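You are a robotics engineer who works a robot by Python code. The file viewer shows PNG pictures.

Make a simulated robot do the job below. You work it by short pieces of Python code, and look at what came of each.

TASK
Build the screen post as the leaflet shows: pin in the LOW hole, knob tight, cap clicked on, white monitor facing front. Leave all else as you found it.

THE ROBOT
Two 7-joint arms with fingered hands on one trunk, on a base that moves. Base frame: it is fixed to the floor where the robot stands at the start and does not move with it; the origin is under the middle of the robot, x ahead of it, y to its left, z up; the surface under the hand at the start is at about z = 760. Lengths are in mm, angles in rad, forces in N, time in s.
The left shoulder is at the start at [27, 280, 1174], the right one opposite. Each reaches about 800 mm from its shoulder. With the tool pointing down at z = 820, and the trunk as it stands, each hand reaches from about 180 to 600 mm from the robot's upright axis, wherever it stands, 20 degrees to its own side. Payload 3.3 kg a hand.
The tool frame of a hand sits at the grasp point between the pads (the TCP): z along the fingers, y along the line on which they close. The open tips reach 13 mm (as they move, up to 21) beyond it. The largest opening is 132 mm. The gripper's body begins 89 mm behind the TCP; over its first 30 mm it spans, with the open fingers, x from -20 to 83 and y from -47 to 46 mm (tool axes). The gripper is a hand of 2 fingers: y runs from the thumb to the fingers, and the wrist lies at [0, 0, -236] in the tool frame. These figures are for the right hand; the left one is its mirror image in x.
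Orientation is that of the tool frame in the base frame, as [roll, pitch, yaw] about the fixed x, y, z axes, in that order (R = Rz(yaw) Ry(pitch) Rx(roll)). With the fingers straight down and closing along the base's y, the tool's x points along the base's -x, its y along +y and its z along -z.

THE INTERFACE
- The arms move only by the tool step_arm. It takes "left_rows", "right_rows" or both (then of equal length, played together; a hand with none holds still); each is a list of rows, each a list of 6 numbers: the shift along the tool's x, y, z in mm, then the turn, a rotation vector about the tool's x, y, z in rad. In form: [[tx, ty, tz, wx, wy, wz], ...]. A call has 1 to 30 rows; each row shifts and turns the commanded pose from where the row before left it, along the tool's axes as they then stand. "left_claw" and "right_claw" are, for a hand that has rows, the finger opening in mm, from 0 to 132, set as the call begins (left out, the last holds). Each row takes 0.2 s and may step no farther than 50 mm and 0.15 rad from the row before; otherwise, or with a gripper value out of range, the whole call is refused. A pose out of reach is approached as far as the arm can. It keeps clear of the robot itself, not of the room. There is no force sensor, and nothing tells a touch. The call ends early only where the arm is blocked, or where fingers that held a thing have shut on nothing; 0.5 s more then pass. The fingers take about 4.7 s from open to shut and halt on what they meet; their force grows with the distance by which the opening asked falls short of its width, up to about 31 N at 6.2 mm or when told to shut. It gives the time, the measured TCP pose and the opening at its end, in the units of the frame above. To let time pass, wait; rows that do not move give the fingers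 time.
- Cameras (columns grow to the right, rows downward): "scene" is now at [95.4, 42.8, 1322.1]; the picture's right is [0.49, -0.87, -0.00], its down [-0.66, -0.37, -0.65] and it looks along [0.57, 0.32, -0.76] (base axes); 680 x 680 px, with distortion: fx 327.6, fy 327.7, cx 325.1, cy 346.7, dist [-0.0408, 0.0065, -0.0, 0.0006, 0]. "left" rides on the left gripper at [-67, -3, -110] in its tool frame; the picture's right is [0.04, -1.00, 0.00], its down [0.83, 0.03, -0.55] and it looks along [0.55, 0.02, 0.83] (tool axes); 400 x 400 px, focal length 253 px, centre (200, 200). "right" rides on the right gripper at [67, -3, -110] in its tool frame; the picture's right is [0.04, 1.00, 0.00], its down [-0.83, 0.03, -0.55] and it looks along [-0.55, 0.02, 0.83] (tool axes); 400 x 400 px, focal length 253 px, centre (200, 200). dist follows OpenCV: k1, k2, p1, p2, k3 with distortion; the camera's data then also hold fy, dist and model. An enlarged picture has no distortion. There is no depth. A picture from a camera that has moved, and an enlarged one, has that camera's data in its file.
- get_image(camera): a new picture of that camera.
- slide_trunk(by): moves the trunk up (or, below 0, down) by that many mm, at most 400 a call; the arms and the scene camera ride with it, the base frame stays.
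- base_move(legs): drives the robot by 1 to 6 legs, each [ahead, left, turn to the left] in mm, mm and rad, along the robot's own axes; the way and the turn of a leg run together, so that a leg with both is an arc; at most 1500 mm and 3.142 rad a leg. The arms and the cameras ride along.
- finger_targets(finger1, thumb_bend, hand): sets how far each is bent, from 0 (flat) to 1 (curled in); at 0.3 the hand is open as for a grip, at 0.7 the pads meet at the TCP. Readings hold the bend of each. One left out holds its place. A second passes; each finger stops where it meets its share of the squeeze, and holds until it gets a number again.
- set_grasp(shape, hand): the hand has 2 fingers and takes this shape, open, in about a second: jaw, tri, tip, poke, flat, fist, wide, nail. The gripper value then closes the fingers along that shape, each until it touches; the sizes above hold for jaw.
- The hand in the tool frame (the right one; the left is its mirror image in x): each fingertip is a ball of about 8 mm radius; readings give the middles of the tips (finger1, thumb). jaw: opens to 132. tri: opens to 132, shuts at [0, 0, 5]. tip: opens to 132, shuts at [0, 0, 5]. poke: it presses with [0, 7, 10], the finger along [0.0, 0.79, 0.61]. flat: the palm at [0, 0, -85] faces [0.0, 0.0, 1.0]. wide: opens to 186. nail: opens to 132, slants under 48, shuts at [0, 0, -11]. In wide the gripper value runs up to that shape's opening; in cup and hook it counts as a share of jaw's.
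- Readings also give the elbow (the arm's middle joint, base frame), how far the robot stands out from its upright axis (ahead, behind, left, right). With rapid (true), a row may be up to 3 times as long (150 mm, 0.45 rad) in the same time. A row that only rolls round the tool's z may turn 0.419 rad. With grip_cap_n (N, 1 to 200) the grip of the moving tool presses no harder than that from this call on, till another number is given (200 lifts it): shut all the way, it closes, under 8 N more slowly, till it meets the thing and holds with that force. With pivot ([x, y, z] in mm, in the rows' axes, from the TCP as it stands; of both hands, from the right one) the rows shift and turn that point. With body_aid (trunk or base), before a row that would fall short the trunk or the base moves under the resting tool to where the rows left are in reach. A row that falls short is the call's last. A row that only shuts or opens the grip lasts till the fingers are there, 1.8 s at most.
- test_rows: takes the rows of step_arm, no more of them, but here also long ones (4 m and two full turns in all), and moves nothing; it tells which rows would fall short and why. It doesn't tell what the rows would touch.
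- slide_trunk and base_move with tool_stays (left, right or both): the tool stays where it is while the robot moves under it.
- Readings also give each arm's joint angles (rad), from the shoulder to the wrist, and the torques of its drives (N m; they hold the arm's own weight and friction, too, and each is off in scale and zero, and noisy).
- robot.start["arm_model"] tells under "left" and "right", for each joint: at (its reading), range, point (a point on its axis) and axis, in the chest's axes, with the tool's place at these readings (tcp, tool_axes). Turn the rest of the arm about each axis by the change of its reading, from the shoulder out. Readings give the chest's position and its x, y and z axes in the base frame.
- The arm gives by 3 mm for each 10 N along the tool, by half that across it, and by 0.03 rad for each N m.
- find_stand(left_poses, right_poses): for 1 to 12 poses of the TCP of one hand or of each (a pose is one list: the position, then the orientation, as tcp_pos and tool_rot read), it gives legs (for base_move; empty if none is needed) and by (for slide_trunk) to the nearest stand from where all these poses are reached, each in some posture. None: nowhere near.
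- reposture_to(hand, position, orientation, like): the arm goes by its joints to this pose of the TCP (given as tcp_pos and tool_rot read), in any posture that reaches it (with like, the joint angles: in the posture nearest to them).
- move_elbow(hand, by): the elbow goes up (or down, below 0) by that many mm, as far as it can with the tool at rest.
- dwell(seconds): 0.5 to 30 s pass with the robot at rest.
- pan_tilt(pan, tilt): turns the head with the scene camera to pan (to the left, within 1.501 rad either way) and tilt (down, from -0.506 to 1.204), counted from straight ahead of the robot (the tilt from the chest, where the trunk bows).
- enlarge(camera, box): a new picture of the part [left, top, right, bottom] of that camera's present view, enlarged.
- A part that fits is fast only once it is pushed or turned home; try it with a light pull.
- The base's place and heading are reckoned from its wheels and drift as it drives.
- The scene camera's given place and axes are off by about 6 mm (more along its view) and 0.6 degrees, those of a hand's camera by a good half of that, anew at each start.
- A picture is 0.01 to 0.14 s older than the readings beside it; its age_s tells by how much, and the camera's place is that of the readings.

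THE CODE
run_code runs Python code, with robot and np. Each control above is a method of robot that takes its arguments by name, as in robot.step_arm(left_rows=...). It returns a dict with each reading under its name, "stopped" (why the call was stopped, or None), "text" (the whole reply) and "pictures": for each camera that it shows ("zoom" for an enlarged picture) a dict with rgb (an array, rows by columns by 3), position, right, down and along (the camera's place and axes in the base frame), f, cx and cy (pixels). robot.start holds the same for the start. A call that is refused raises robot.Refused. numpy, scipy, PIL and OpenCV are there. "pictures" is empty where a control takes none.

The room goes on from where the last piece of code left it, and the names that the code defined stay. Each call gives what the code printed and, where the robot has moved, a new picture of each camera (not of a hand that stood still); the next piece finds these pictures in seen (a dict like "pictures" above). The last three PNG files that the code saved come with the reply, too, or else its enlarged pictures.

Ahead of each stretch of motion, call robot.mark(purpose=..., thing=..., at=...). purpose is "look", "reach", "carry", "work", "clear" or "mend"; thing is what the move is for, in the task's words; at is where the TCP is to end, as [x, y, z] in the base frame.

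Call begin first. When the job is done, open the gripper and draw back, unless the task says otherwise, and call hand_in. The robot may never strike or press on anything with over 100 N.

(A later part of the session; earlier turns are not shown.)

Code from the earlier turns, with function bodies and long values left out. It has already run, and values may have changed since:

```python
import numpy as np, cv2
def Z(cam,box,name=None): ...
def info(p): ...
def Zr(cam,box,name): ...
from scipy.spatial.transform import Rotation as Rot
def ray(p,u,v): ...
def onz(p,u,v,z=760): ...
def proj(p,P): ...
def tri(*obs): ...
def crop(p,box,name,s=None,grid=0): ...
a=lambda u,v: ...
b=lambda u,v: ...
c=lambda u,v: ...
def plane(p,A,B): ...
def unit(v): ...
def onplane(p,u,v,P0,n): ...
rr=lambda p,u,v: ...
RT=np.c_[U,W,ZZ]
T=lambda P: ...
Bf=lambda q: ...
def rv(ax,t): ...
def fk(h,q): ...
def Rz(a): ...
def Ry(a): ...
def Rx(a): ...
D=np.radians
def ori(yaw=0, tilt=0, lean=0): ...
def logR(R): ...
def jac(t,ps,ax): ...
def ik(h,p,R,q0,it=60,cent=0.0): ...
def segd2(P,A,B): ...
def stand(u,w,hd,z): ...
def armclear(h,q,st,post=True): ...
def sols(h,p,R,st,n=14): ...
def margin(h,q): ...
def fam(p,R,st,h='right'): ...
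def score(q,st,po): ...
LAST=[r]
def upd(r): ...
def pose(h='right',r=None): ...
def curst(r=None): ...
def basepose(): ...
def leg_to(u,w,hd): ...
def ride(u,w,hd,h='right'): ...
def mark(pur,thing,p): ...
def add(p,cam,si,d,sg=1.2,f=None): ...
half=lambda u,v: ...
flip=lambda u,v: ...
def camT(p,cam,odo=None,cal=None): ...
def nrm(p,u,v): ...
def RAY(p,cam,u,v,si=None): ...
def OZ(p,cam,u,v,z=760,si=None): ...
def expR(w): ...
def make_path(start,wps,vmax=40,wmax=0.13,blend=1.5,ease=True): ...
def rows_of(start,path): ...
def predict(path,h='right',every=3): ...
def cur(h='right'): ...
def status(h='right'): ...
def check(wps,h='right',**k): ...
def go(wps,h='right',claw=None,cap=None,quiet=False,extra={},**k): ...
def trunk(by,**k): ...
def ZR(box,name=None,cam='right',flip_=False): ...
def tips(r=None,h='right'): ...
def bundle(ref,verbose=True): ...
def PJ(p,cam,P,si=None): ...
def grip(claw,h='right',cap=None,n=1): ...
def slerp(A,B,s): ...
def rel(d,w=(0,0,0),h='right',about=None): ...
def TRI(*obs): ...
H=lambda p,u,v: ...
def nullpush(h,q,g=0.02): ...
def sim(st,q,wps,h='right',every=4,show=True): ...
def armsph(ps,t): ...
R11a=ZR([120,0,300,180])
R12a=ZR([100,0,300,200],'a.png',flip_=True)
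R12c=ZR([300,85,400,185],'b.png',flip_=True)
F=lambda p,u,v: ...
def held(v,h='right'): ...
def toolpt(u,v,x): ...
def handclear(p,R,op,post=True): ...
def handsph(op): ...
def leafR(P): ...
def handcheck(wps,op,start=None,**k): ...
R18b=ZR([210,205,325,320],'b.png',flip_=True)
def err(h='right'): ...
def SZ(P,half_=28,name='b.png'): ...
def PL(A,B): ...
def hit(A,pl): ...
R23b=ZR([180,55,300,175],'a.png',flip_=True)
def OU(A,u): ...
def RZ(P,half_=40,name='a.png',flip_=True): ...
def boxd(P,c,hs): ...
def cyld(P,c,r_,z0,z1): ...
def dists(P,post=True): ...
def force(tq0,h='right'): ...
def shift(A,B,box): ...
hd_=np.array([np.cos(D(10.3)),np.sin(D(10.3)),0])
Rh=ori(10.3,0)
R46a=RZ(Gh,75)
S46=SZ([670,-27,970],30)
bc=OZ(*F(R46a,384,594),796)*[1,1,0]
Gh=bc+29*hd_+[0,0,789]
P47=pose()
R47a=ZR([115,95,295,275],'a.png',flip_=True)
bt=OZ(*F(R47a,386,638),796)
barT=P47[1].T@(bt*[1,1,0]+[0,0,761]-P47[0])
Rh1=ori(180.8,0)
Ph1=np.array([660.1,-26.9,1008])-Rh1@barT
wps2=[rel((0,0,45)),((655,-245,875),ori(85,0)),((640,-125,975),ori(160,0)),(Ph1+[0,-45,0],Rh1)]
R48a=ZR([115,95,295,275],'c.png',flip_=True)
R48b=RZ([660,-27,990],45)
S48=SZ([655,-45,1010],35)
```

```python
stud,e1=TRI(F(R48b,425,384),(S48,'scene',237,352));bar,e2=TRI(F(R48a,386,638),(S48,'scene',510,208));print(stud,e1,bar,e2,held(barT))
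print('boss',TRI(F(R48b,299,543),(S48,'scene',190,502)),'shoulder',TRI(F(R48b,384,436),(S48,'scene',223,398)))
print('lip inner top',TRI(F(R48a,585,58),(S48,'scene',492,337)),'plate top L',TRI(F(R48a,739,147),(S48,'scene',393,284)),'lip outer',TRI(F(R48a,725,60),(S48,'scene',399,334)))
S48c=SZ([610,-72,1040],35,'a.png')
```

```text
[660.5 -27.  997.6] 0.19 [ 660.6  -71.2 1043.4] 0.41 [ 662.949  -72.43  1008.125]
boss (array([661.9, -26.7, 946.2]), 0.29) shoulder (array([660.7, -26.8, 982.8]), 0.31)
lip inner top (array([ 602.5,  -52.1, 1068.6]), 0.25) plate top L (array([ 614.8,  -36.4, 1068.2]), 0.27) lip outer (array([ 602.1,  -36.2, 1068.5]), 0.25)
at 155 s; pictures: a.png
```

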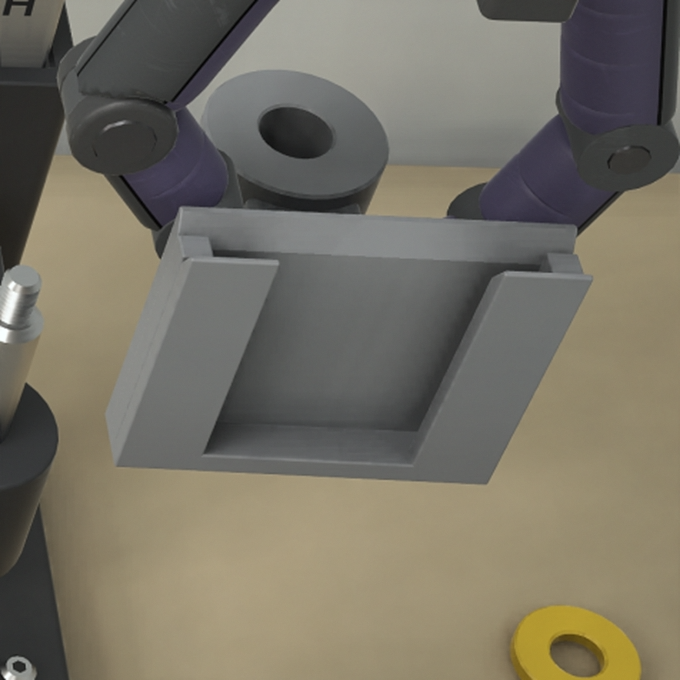

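```python
_s=robot.start;_p=_s['pictures']['right'];_R=Rot.from_euler('xyz',_s['right_tool_rot']).as_matrix()
CN_R=_R.T@np.c_[_p['right'],_p['down'],_p['along']];CN_o=_R.T@(np.array(_p['position'])-_s['right_tcp_pos'])
def pose_pic(p=None):
    p=p or robot.get_image(camera='right')['pictures']['right'];R=np.c_[p['right'],p['down'],p['along']]@CN_R.T
    return RT.T@(np.array(p['position'])-R@CN_o),RT.T@R
tp,tR=pose_pic();print(tp,pose()[0],CN_o)
bb=bar-[0,0,35];barT=tR.T@(bb-tp)
def held(v): p,R=pose_pic();return (p+R@v).round(1)
a1=rel((stud[0]-bb[0],stud[1]-bb[1],-3),(0,-.024,0),about=bb)
go([a1],vmax=18,blend=.6);print(held(barT))
tq0=np.array(LAST[0]['right_joint torques'])
e=stud[:2]-held(barT)[:2]
if np.abs(e).max()<3.5:
    go([rel((e[0],e[1],-3)),rel((e[0]+.4,e[1],-30))],vmax=6,blend=.5);print(held(barT),force(tq0))
R49a=ZR([115,55,295,235],'a.png',flip_=True);S49=SZ([640,-27,990],35)
```

```text
[ 629.985  -68.712 1036.945] [ 632.748  -71.612 1037.3  ] [  67.83    -1.467 -109.692]
t 156.2 tcp [ 629.7  -25.4 1033.6] z [ 0.023 -0.001 -1.   ] y [ 0.01  -1.     0.002] grip 17.2 tips [[0.9, 17.0, 5.2], [-0.2, -14.9, 4.1]]
 err [0.5 1.5 0.1] [-1.  1. -3.]
 q [ 1.86  1.02 -2.03  1.9  -1.32  0.05 -1.7 ] {'leaf': 162, 'wall': 242, 'table': 377, 'post': 81, 'arm': 144} elbow [ 563.4 -213.7 1387. ] chest [ 117.3  103.6 1351.6] 
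 tq [10.15, -3.51, 6.37, 0.24, -0.19, 0.05, 0.07]
[ 659.8  -26.6 1004.5]
t 158.2 tcp [ 632.4  -26.9 1004.1] z [ 0.023 -0.001 -1.   ] y [ 0.008 -1.     0.002] grip 17.2 tips [[0.9, 17.0, 5.2], [-0.2, -14.9, 4.1]]
 err [2.1 0.4 0.6] [-1.  1. -5.]
 q [ 1.81  1.   -2.1   1.86 -1.22  0.01 -1.72] {'leaf': 140, 'wall': 250, 'table': 346, 'post': 78, 'arm': 114} elbow [ 564.8 -211.8 1376.7] chest [ 117.   104.6 1349.5] 
 tq [11.4, -2.85, 6.37, 0.41, -0.14, 0.0, 0.07]
[661.7 -26.7 974.9] [-0.1  0.1 -1.8]
at 158 s; pictures: scene, right, a.png, b.png
```

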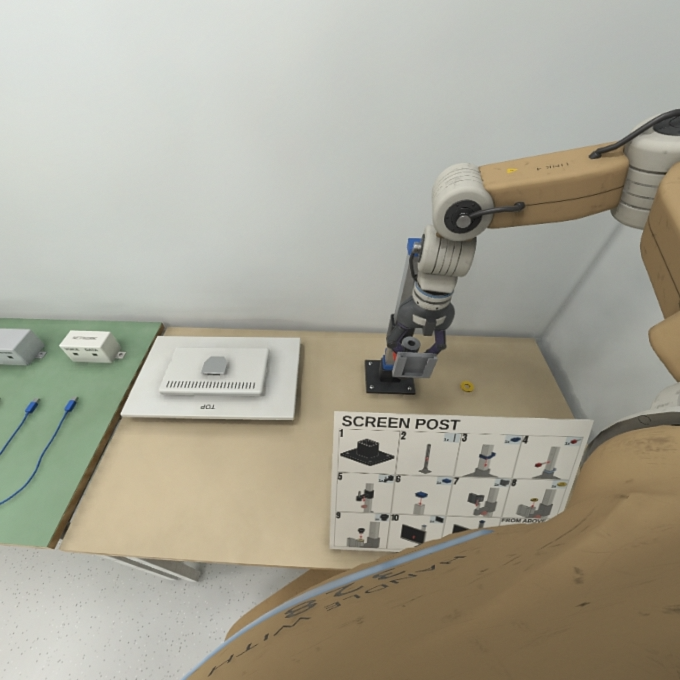

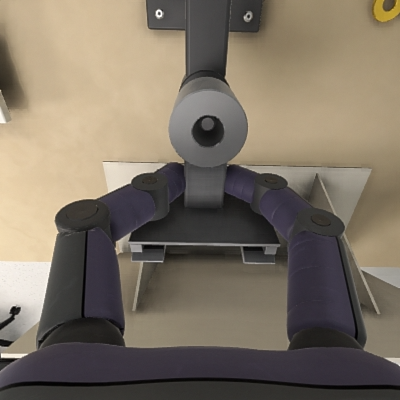

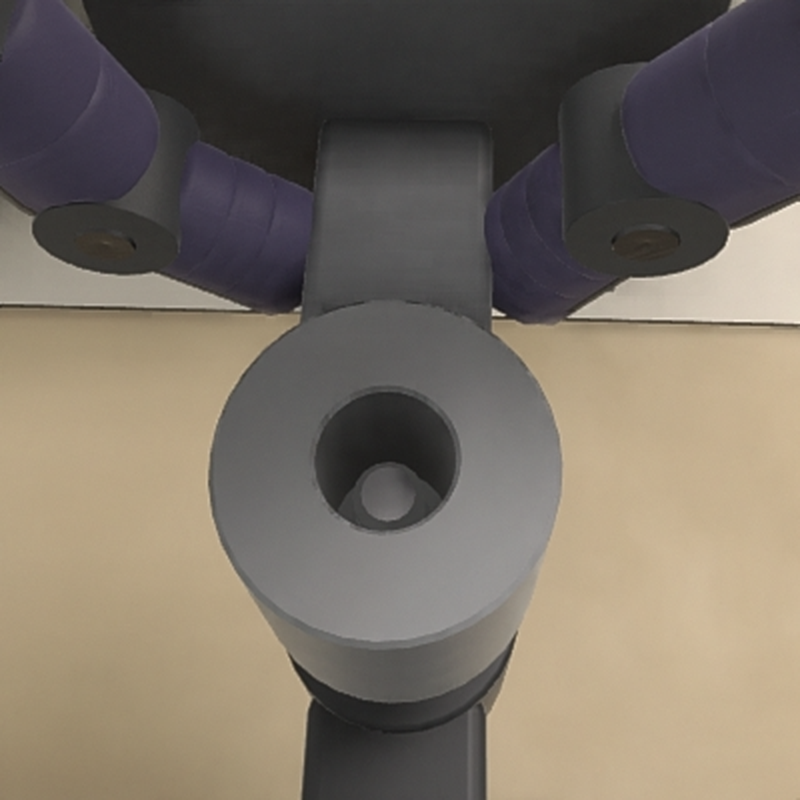

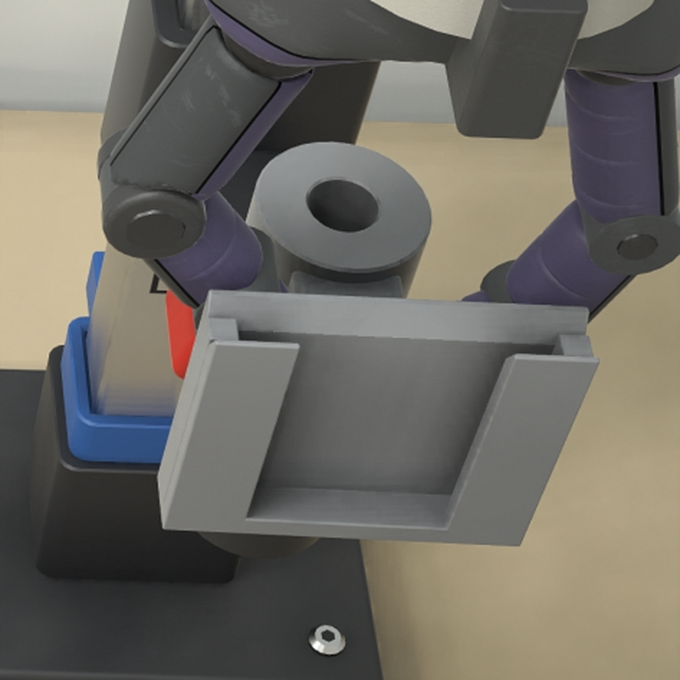

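```python
a_,b_=OZ(*F(R48a,64,136),1068.2),OZ(*F(R48a,739,147),1068.2);yh=np.degrees(np.arctan2(-(b_-a_)[0],(b_-a_)[1]));print('plate yaw',yh)
dy=float(np.clip(1.3-yh,-2,2))
go([rel((.4,0,-30),(0,0,D(dy)),about=held(barT))],vmax=7,blend=.5);print(held(barT),force(tq0))
R50a=ZR([115,85,295,265],'a.png',flip_=True);S50=SZ([640,-27,975],35)
```

```text
plate yaw 1.4481803382830332
t 159.8 tcp [631.8 -25.5 974.4] z [ 0.022 -0.    -1.   ] y [ 0.012 -1.     0.001] grip 17.7 tips [[-0.1, 16.4, 5.8], [-0.2, -14.9, 4.1]]
 err [1.2 1.8 0.9] [-0.  2.  0.]
 q [ 1.73  0.99 -2.11  1.82 -1.15 -0.04 -1.74] {'leaf': 122, 'wall': 255, 'table': 317, 'post': 76, 'arm': 86} elbow [ 569.7 -200.8 1364.2] chest [ 116.7  104.7 1349.5] 
 tq [9.77, -1.53, 5.27, 0.59, -0.05, 0.17, 0.08]
[662.  -27.7 945.7] [ 0.3 -0.1  3.2]
at 160 s; pictures: scene, right, a.png, b.png
```

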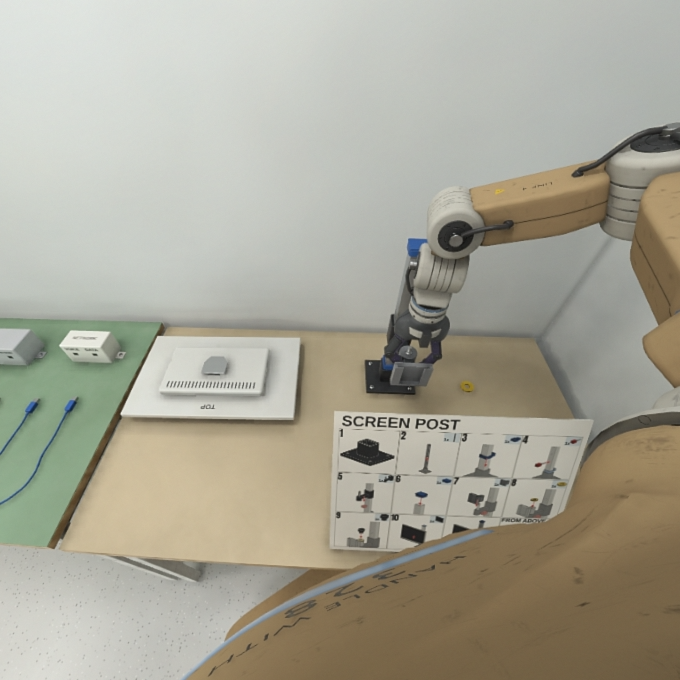

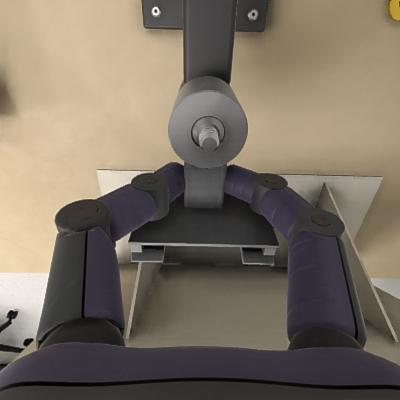

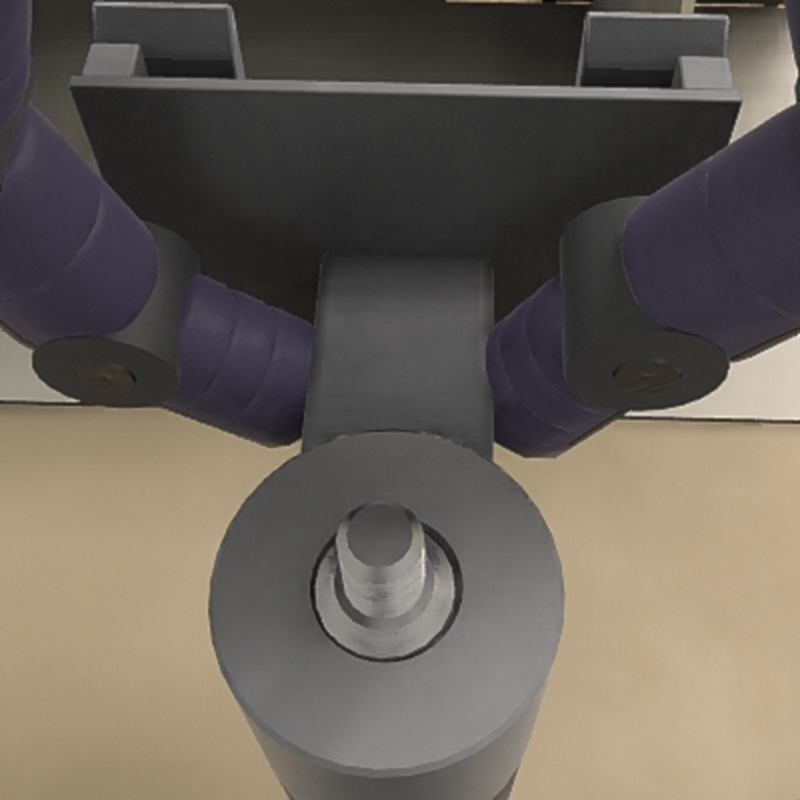

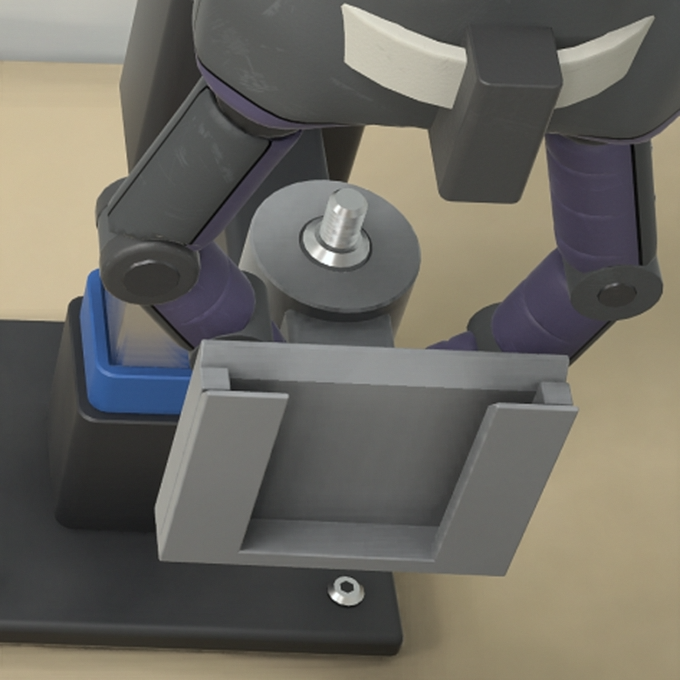

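```python
mark('clear','head',(630,-40,1040))
grip(48)
_d3=dists
def dists(P,post=True):
    o=_d3(P,post)
    o['head']=np.min([boxd(P,[608,-28,976],[7,36,30]),boxd(P,[630,-27.5,965],[16,10,13]),cyld(P,[661,-27],16,945,982)],axis=0);return o
wc=np.array([738.9,-233.3,0]);Rw=ori(25,0)
wps=[rel((0,0,58)),((655,-130,1020),ori(150,0)),(wc+[0,0,900],Rw)]
handcheck(wps,48);check(wps,wmax=.145)
q1=sim(curst(),LAST[0]['right_joint angles'],wps,show=False)
sim(stand(114,100,34.5,1290),q1,[(wc+[0,0,772],Rw),(wc+[0,0,850],Rw),((680,-110,990),Rw),((661,-27,1020),Rw),((661,-27,995),Rw)],every=2)
```

```text
t 161.6 tcp [632.  -27.2 973.5] z [ 0.021 -0.001 -1.   ] y [ 0.01  -1.     0.002] grip 49.2 tips [[-0.8, 32.2, 5.2], [0.3, -32.2, 4.1]]
 err [1.4 0.1 0. ] [-1.  3. -1.]
 q [ 1.73  0.99 -2.11  1.81 -1.15 -0.04 -1.74] {'leaf': 122, 'wall': 255, 'table': 317, 'post': 75, 'arm': 85} elbow [ 569.2 -203.  1362.2] chest [ 116.8  104.7 1349.5] 
 tq [9.9, -1.21, 5.43, 0.59, -0.09, -0.05, 0.08]
hand {'leaf': (100, 0), 'wall': (169, 24), 'table': (124, 25), 'post': (22, 3), 'arm': (20, 4), 'head': (4, 0)}
24 rows
3 True [ 633.  -37. 1014.] [ 1.84  1.03 -2.08  1.86 -1.26  0.02 -1.69] {'leaf': 149, 'wall': 242, 'table': 355, 'post': 76, 'arm': 123, 'head': 112} [ 564. -218. 1380.]
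6 True [ 649. -105. 1022.] [ 1.9   1.22 -2.1   1.81 -1.33  0.05 -1.57] {'leaf': 168, 'wall': 191, 'table': 364, 'post': 75, 'arm': 144, 'head': 128} [ 541. -268. 1374.]
9 True [ 666. -144. 1004.] [ 1.85  1.29 -2.11  1.67 -1.29  0.05 -1.34] {'leaf': 170, 'wall': 176, 'table': 345, 'post': 86, 'arm': 147, 'head': 130} [ 532. -283. 1364.]
12 True [ 683. -164.  981.] [ 1.76  1.28 -2.11  1.54 -1.21  0.06 -1.04] {'leaf': 172, 'wall': 179, 'table': 322, 'post': 92, 'arm': 144, 'head': 129} [ 534. -281. 1355.]
15 True [ 699. -184.  957.] [ 1.66  1.25 -2.1   1.39 -1.13  0.1  -0.73] {'leaf': 177, 'wall': 185, 'table': 299, 'post': 102, 'arm': 144, 'head': 135} [ 538. -275. 1345.]
18 True [ 715. -204.  934.] [ 1.54  1.21 -2.08  1.21 -1.06  0.17 -0.41] {'leaf': 186, 'wall': 192, 'table': 276, 'post': 114, 'arm': 143, 'head': 147} [ 544. -264. 1331.]
21 True [ 731. -224.  911.] [ 1.4   1.14 -2.04  0.98 -1.    0.26 -0.09] {'leaf': 197, 'wall': 176, 'table': 252, 'post': 124, 'arm': 149, 'head': 164} [ 551. -247. 1312.]
24 True [ 739. -233.  900.] [ 1.33  1.09 -2.01  0.84 -0.98  0.33  0.05] {'leaf': 203, 'wall': 169, 'table': 241, 'post': 126, 'arm': 153, 'head': 174} [ 554. -235. 1299.]
every row is in reach
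right fingertips at the last pose, as now bent (base frame): [[681.0, -327.0, 895.0], [697.0, -389.0, 896.0]]
  worst {'leaf': 146, 'wall': 169, 'table': 241, 'post': 71, 'arm': 121, 'head': 110} fails 0 margin 0.17 end [ 1.37  1.08 -2.11  0.87 -0.93  0.36  0.1 ]
  2 True [ 739. -233.  778.] [ 1.11  0.91 -2.13  0.57 -0.73  0.52  0.15] {'leaf': 113, 'wall': 169, 'table': 119, 'post': 115, 'arm': 132, 'head': 132} [ 555. -196. 1189.]
  4 True [ 738. -231.  853.] [ 1.4   1.12 -2.07  0.93 -0.99  0.31  0.08] {'leaf': 172, 'wall': 170, 'table': 194, 'post': 122, 'arm': 141, 'head': 164} [ 554. -242. 1252.]
  6 True [ 714. -182.  909.] [ 1.6   1.23 -1.99  1.3  -1.2   0.11  0.25] {'leaf': 180, 'wall': 193, 'table': 250, 'post': 92, 'arm': 111, 'head': 122} [ 544. -265. 1283.]
  8 True [ 691. -133.  964.] [ 1.77  1.23 -1.94  1.54 -1.39  0.07  0.48] {'leaf': 172, 'wall': 194, 'table': 306, 'post': 59, 'arm': 112, 'head': 105} [ 544. -265. 1304.]
  10 True [ 672.  -74. 1003.] [ 2.02  1.08 -2.16  1.7  -1.36  0.18  0.74] {'leaf': 174, 'wall': 224, 'table': 344, 'post': 38, 'arm': 115, 'head': 112} [ 554. -235. 1344.]
  12 True [661. -27. 995.] [ 1.99  0.95 -2.19  1.73 -1.27  0.2   0.9 ] {'leaf': 161, 'wall': 246, 'table': 336, 'post': 42, 'arm': 101, 'head': 100} [ 566. -199. 1353.]
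  worst {'leaf': 113, 'wall': 167, 'table': 119, 'post': 38, 'arm': 101, 'head': 100} fails 0 margin 0.07 end [ 1.99  0.95 -2.19  1.73 -1.27  0.2   0.9 ]
at 162 s; pictures: scene, right
```

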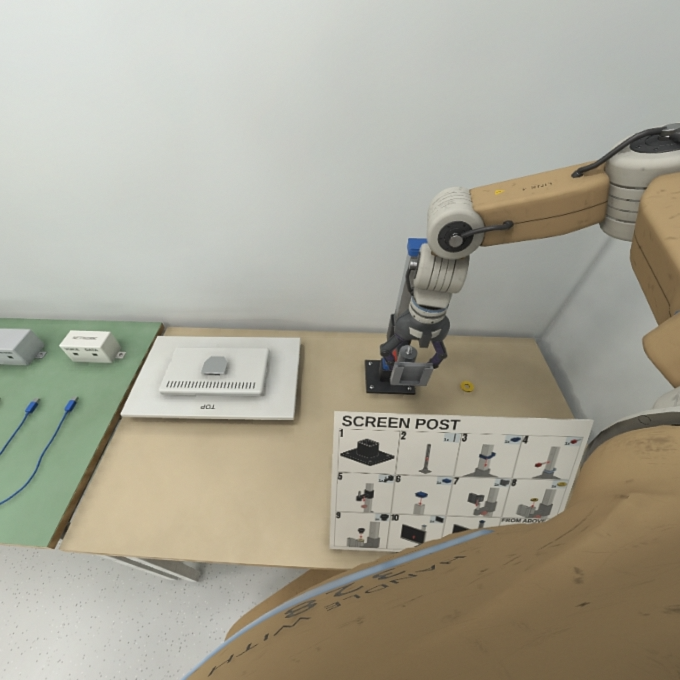

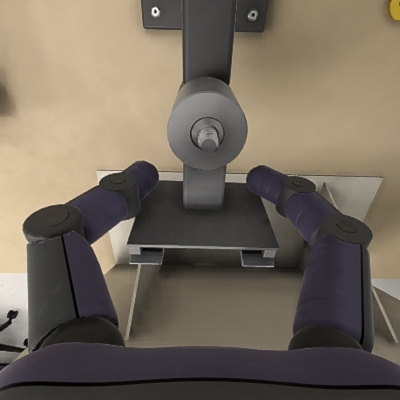

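```python
wps=[rel((1,0,68)),((655,-130,1030),ori(150,0)),(wc+[-10,10,940],Rw)]
go(wps,wmax=.145,vmax=30,blend=1)
mark('reach','washer',wc+[0,0,772])
upd(robot.set_grasp(shape='nail',hand='right'));status()
trunk(-62)
go([(wc+[0,0,800],Rw)],vmax=8,claw=43,blend=1)
print(tips())
R51a=RZ(wc+[0,0,764],70)
S51=SZ([640,-27,975],35)
```

```text
t 167.0 tcp [ 729.6 -223.7  939.8] z [ 0.002 -0.002 -1.   ] y [-0.419  0.908 -0.003] grip 49.2 tips [[-0.8, 32.2, 5.2], [0.3, -32.2, 4.1]]
 err [ 0.7 -0.4 -0.2] [-2. -2. -4.]
 q [ 1.49  1.21 -2.    1.07 -1.1   0.2   0.1 ] {'leaf': 201, 'wall': 179, 'table': 282, 'post': 134, 'arm': 164, 'head': 174} elbow [ 542.3 -262.7 1329.5] chest [ 117.6  104.  1350. ] 
 tq [8.52, 0.84, 4.32, -0.6, -0.17, -0.04, 0.03]
t 167.9 tcp [ 730.2 -224.6  940. ] z [ 0.002 -0.003 -1.   ] y [-0.419  0.908 -0.004] grip 131.9 tips [[0.0, 72.3, 6.0], [0.1, -75.3, 5.1]]
 err [ 1.3 -1.3  0. ] [-3. -2. -4.]
 q [ 1.49  1.2  -2.    1.07 -1.1   0.2   0.09] {'leaf': 201, 'wall': 178, 'table': 282, 'post': 134, 'arm': 164, 'head': 174} elbow [ 542.3 -262.7 1329.5] chest [ 117.8  104.1 1350. ] 
 tq [8.77, 0.68, 4.39, -0.7, -0.22, -0.05, 0.1]
t 172.2 tcp [ 739.8 -233.7  798.6] z [-0.005  0.004 -1.   ] y [-0.42   0.908  0.006] grip 40.1 tips [[0.2, 28.6, -10.8], [-0.3, -29.7, -12.3]]
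 err [ 0.9 -0.4 -1.4] [ 4.  5. -3.]
 q [ 1.04  0.9  -1.57  0.36 -1.1   0.26 -0.3 ] {'leaf': 111, 'wall': 169, 'table': 140, 'post': 128, 'arm': 142, 'head': 148} elbow [ 551.7 -188.9 1186.9] chest [ 117.5  103.6 1288.1] 
 tq [9.59, 6.08, 2.19, -0.45, -0.19, -0.13, 0.11]
[array([ 727.688, -207.848,  809.56 ]), array([ 752.617, -260.56 ,  810.733])]
at 172 s; pictures: scene, right, left, a.png, b.png
```

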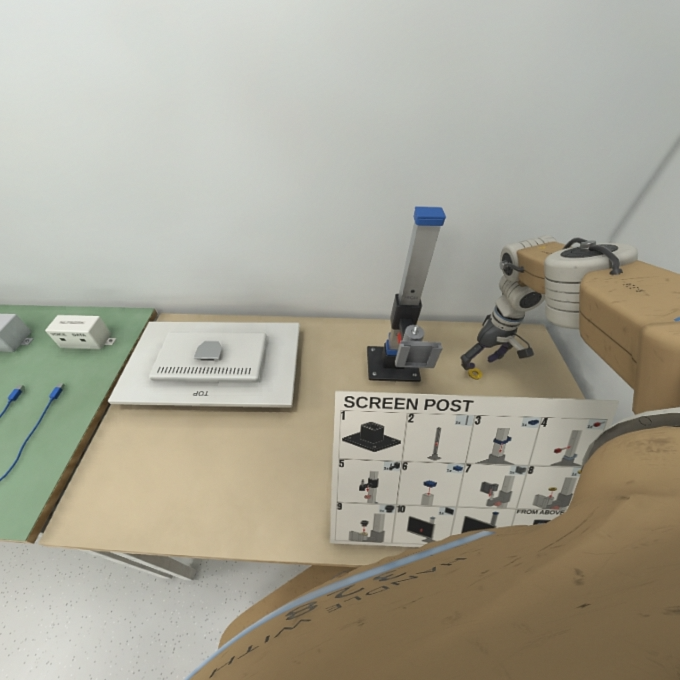

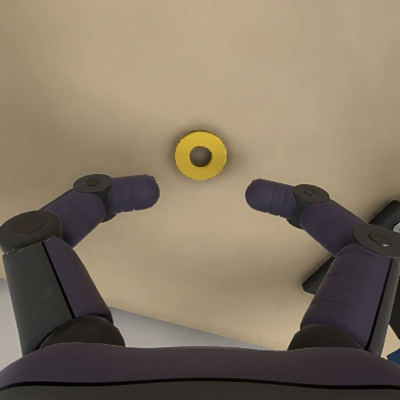

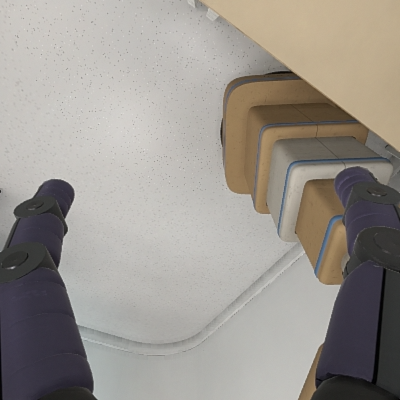

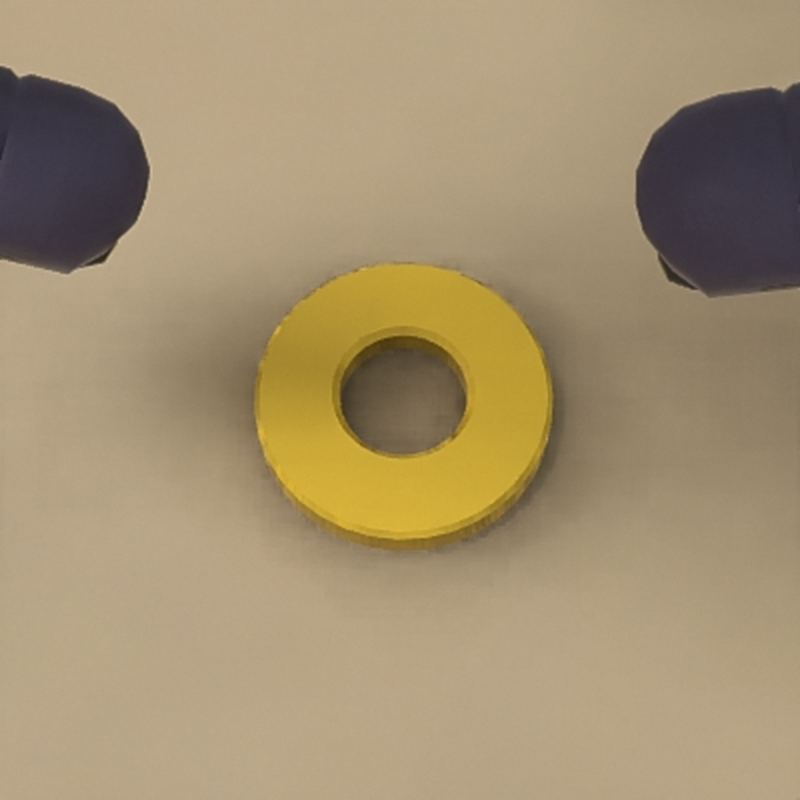

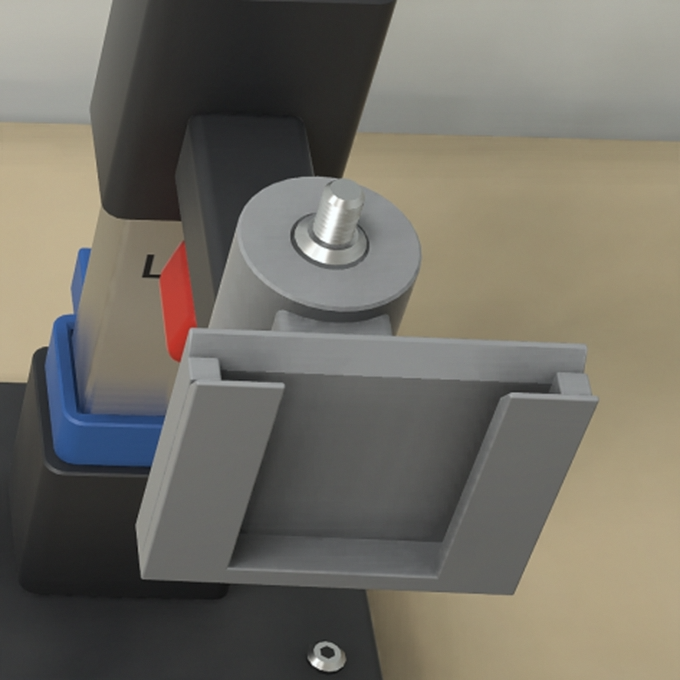

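```python
w_=OZ(*F(R51a,403,395),764.7);print(w_,OZ(*F(R51a,254,400),764.7),OZ(*F(R51a,553,400),764.7),OZ(*F(R51a,340,395),764.7),OZ(*F(R51a,467,395),764.7))
print(TRI(F(R51a,403,395),F(R12c,363,385),F(R11a,132,693)))
tp,tR=pose_pic();mid=tp+tR@np.mean(LAST[0]['right_fingertips'],0);print(mid)
check([rel((w_[0]-mid[0],w_[1]-mid[1],-44))],vmax=12)
```

```text
[ 739.3 -233.5  764.7] [ 731.2 -218.8  764.7] [ 746.5 -248.8  764.7] [ 736.1 -227.1  764.7] [ 742.6 -239.9  764.7]
(array([ 739.4, -233.2,  763.9]), 0.61)
[ 740.612 -233.966  808.935]
7 rows
3 True [ 738. -233.  784.] [ 1.03  0.82 -1.77  0.28 -1.    0.43 -0.21] {'leaf': 97, 'wall': 169, 'table': 125, 'post': 114, 'arm': 135, 'head': 125} [ 553. -174. 1169.]
6 True [ 738. -233.  758.] [ 0.99  0.76 -2.09  0.27 -0.74  0.65  0.09] {'leaf': 75, 'wall': 170, 'table': 99, 'post': 107, 'arm': 114, 'head': 99} [ 544. -167. 1149.]
7 True [ 738. -233.  756.] [ 0.98  0.76 -2.11  0.26 -0.72  0.67  0.12] {'leaf': 73, 'wall': 170, 'table': 97, 'post': 107, 'arm': 113, 'head': 98} [ 543. -167. 1148.]
every row is in reach
right fingertips at the last pose, as now bent (base frame): [[678.0, -328.0, 766.0], [693.0, -385.0, 767.0]]
at 172 s; pictures: scene
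```

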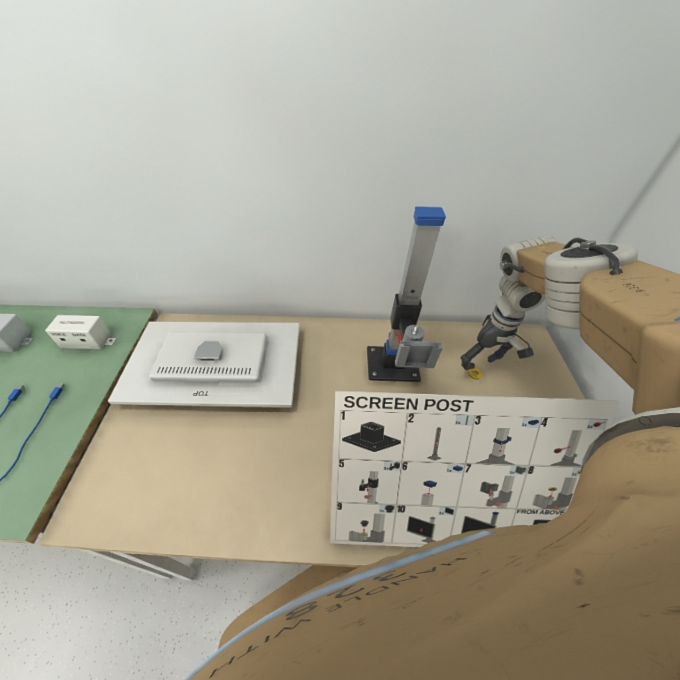

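```python
trunk(-28)
def tipmid(): tp,tR=pose_pic();return (tp+tR@np.mean(LAST[0]['right_fingertips'],0)).round(1)
mid=tipmid();print(mid);tq0=np.array(LAST[0]['right_joint torques'])
go([rel((739.3-mid[0],-233.5-mid[1],774-mid[2]))],vmax=4,ease=False);print(tipmid(),force(tq0))
mid=tipmid()
go([rel((739.3-mid[0],-233.5-mid[1],769.8-mid[2]))],vmax=2.5,ease=False);print(tipmid(),force(tq0))
R52a=RZ(wc+[0,0,764],70)
```

```text
[ 740.2 -234.8  781.6]
t 174.3 tcp [ 739.1 -231.9  762. ] z [-0.005  0.002 -1.   ] y [-0.427  0.904  0.004] grip 40.2 tips [[0.2, 28.6, -10.8], [-0.3, -29.7, -12.3]]
 err [ 0.2  0.3 -1.6] [-3.  2.  8.]
 q [ 1.04  0.88 -1.65  0.35 -1.06  0.33 -0.26] {'leaf': 80, 'wall': 169, 'table': 105, 'post': 121, 'arm': 132, 'head': 120} elbow [ 553.  -184.8 1149.4] chest [ 118.2  105.4 1259.7] 
 tq [9.77, 5.29, 2.18, -0.82, -0.25, -0.09, 0.12]
[ 740.4 -233.2  774. ] [ 0.2  0.1 -1.9]
t 175.0 tcp [ 736.5 -231.4  758.4] z [-0.005  0.002 -1.   ] y [-0.427  0.904  0.004] grip 40.2 tips [[0.2, 28.6, -10.8], [-0.3, -29.7, -12.3]]
 err [-1.3  1.1 -1. ] [-3.  2.  8.]
 q [ 1.03  0.88 -1.64  0.36 -1.05  0.32 -0.26] {'leaf': 78, 'wall': 171, 'table': 101, 'post': 123, 'arm': 132, 'head': 119} elbow [ 554.6 -187.4 1149.9] chest [ 118.2  105.4 1259.7] 
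 tq [10.15, 5.7, 2.1, -0.9, -0.2, -0.09, 0.06]
[ 737.9 -233.5  770.9] [ 0.1  0.2 -3. ]
at 175 s; pictures: scene, right, left, a.png
```

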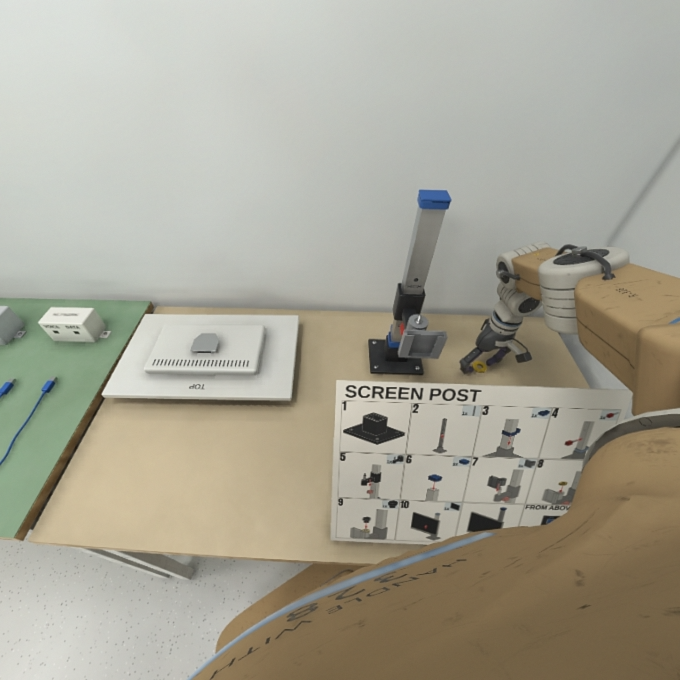

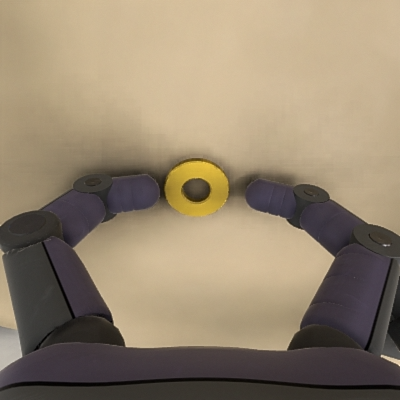

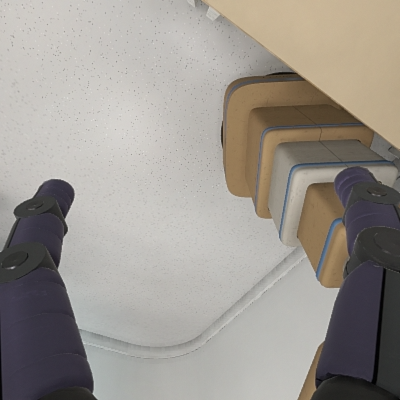

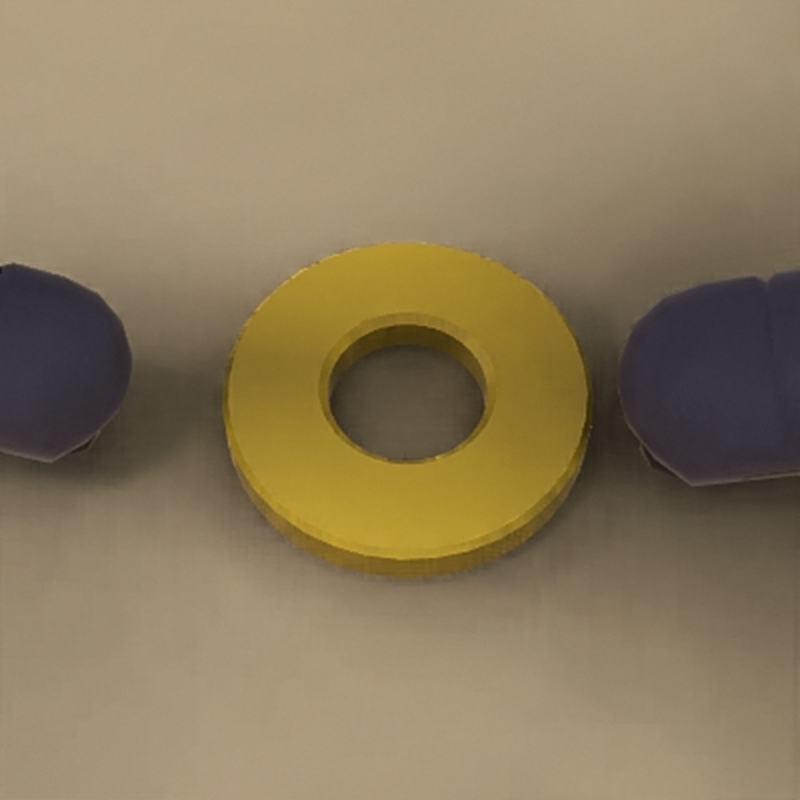

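```python
tp,tR=pose_pic(R52a);w_=OZ(*F(R52a,408,391),764.3);wt=tR.T@(w_-tp);print(w_,wt)
tq0=np.array(LAST[0]['right_joint torques'])
d=tR@np.array([wt[0],wt[1]+.5,0])
go([rel((d[0],d[1],-.5)),rel((d[0],d[1],-3))],vmax=2.5,ease=False);print(tipmid(),force(tq0))
R53a=RZ(wc+[0,0,764],70)
S53=SZ(wc+[0,0,768],28)
```

```text
[ 739.9 -233.8  764.3] [-1.728 -1.729 -4.924]
t 176.3 tcp [ 738.1 -230.9  756.7] z [-0.005  0.002 -1.   ] y [-0.427  0.904  0.004] grip 41.5 tips [[0.2, 28.6, -10.8], [-0.3, -29.7, -12.3]]
 err [-1.8  1.9  0.3] [-3.  2.  8.]
 q [ 1.04  0.85 -1.74  0.32 -1.01  0.41 -0.22] {'leaf': 75, 'wall': 169, 'table': 98, 'post': 116, 'arm': 126, 'head': 110} elbow [ 552.7 -178.9 1149.2] chest [ 118.   105.6 1259.7] 
 tq [9.01, 5.06, 1.76, -0.91, -0.51, 0.05, 0.06]
[ 740.4 -233.   767.2] [ 1.2 -0.   1.8]
at 176 s; pictures: scene, a.png, b.png
```

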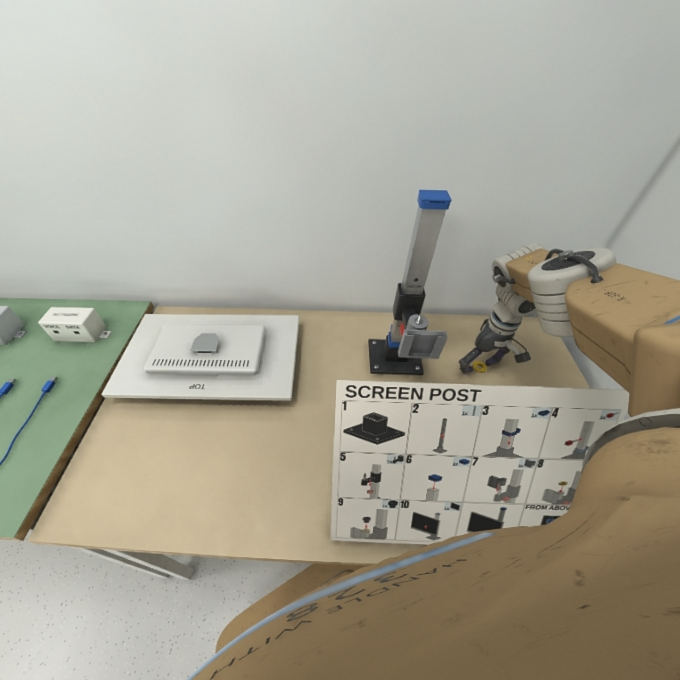

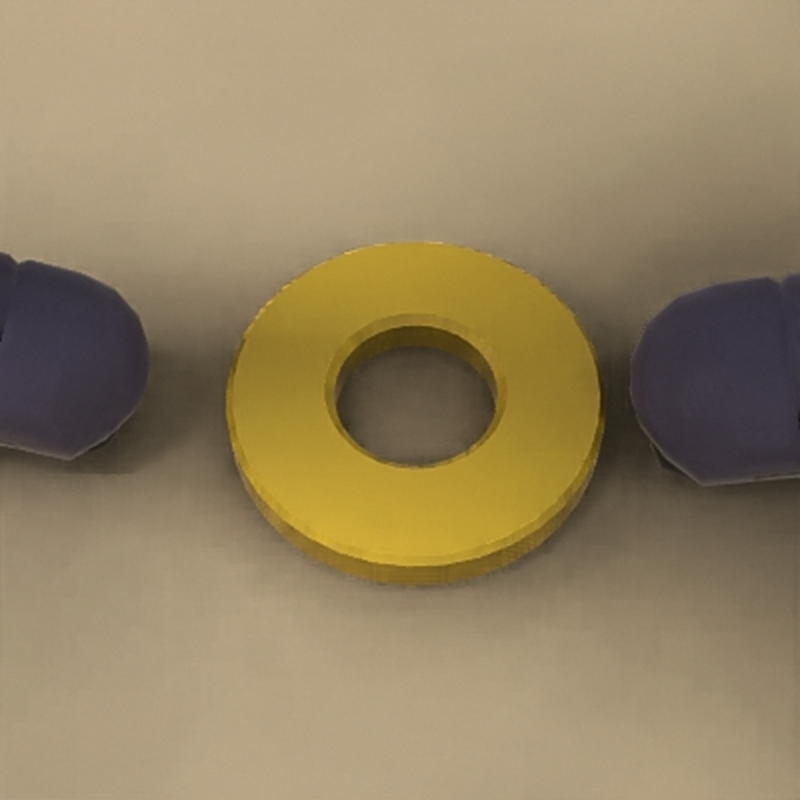

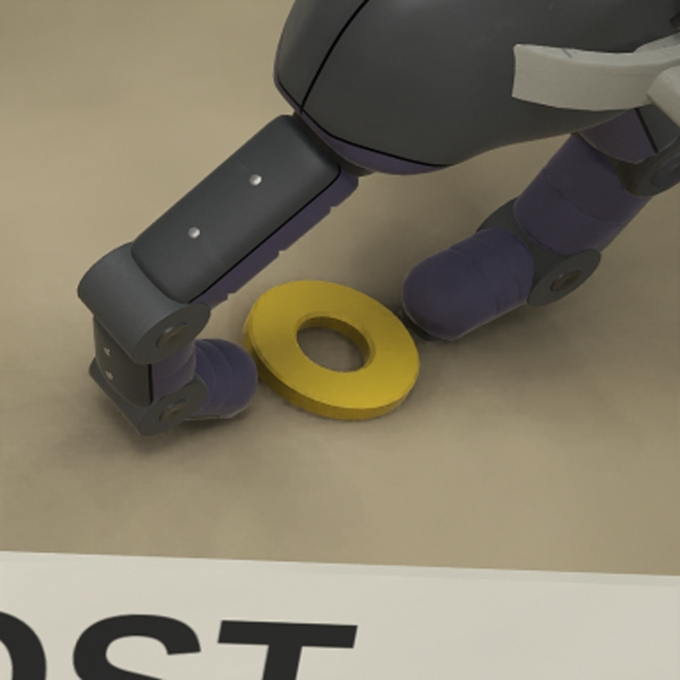

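```python
go([rel((0.3,-.7,-.8))],ease=False,quiet=True);print(force(tq0))
grip(0,cap=5);print(force(tq0))
R54a=RZ(wc+[0,0,764],70)
S54=SZ(wc+[0,0,768],28)
```

```text
[1.4 0.4 5.4]
t 178.4 tcp [ 738.8 -232.5  755.3] z [-0.005 -0.001 -1.   ] y [-0.428  0.904  0.002] grip 29.8 tips [[-0.4, 20.5, -11.6], [0.2, -23.7, -11.9]]
 err [-1.4  1.  -0.3] [-5.  2.  9.]
 q [ 1.04  0.84 -1.75  0.31 -1.    0.42 -0.21] {'leaf': 75, 'wall': 167, 'table': 98, 'post': 117, 'arm': 127, 'head': 111} elbow [ 552.2 -175.6 1145.4] chest [ 120.3  105.1 1259.9] 
 tq [9.03, 4.99, 1.69, -1.07, -0.24, -0.04, 0.09]
[0.2 0.2 2.9]
at 178 s; pictures: scene, right, a.png, b.png
```

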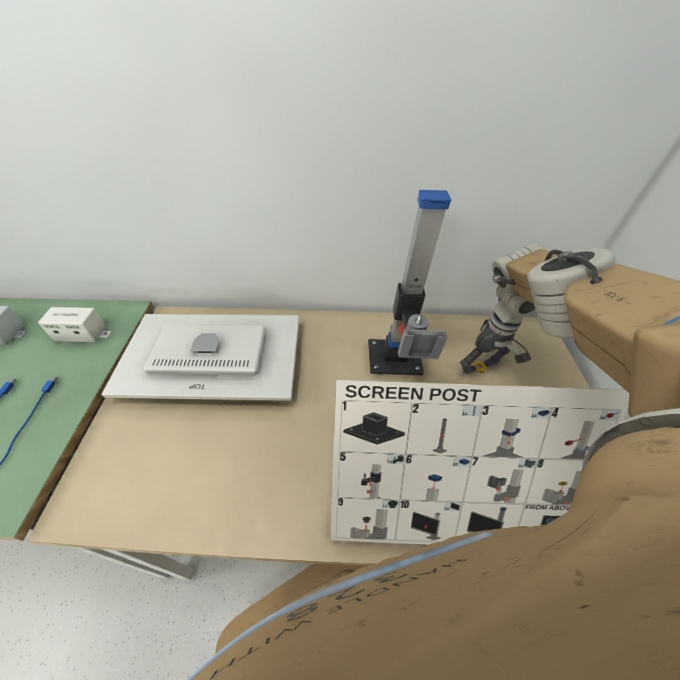

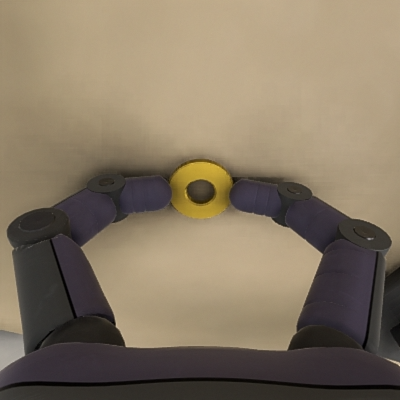

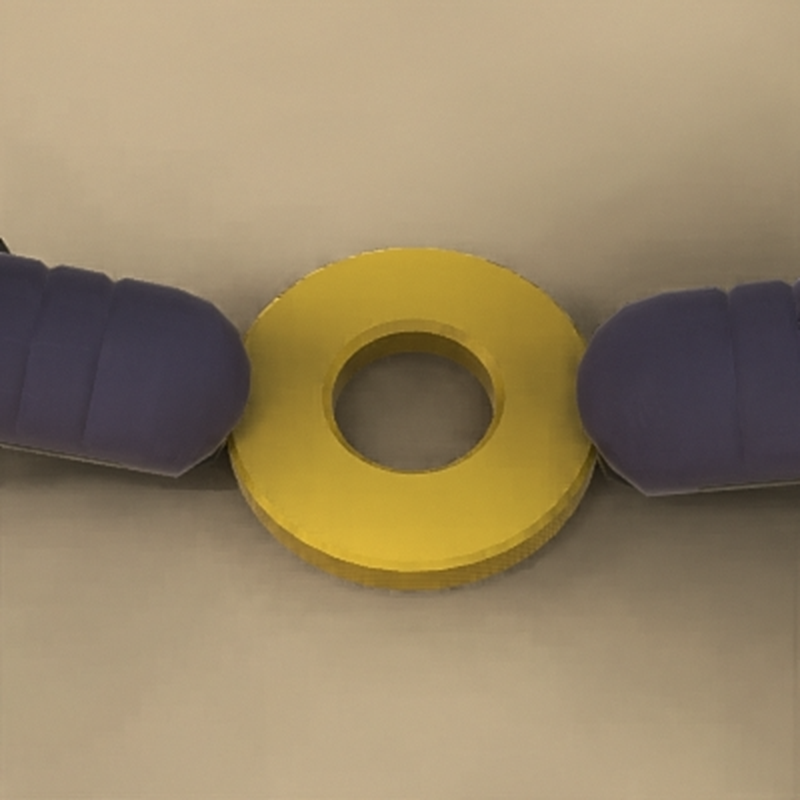

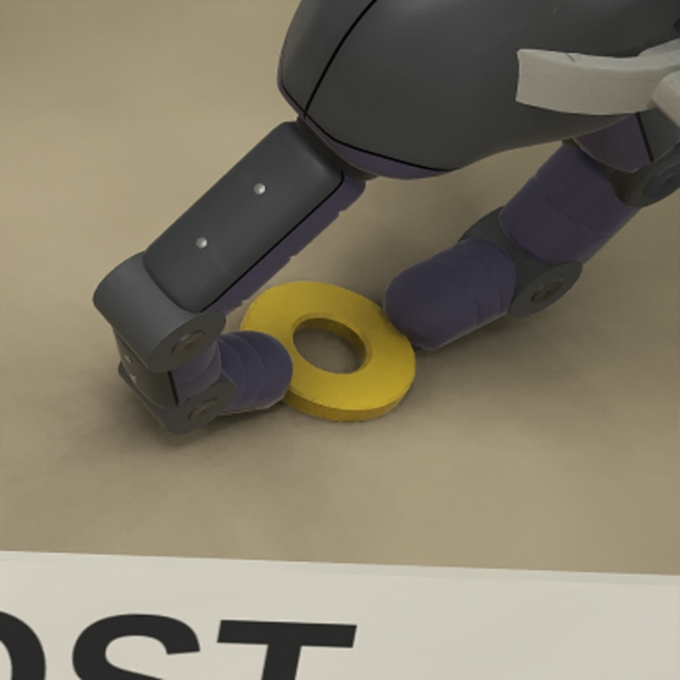

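```python
tp,tR=pose_pic(R54a);wT=tR.T@(OZ(*F(R54a,413,401),763.8)-tp);print(wT)
mark('carry','washer',(661,-27,978))
go([rel((0,0,40))],vmax=8,ease=False)
R55a=RZ(held(wT),70)
```

```text
[ 0.214  0.336 -9.076]
t 179.9 tcp [ 739.7 -231.8  795.9] z [-0.005 -0.001 -1.   ] y [-0.428  0.904  0.002] grip 27.7 tips [[-0.4, 20.5, -11.6], [-0.6, -23.2, -12.0]]
 err [-0.5  1.8  0.3] [-5.  2.  9.]
 q [ 1.1   1.05 -1.55  0.66 -1.13  0.16 -0.2 ] {'leaf': 108, 'wall': 169, 'table': 139, 'post': 134, 'arm': 140, 'head': 162} elbow [ 548.3 -227.4 1181. ] chest [ 118.9  104.4 1260.9] 
 tq [9.43, 5.62, 3.43, -0.07, -0.27, 0.05, 0.11]
at 180 s; pictures: scene, right, a.png
```

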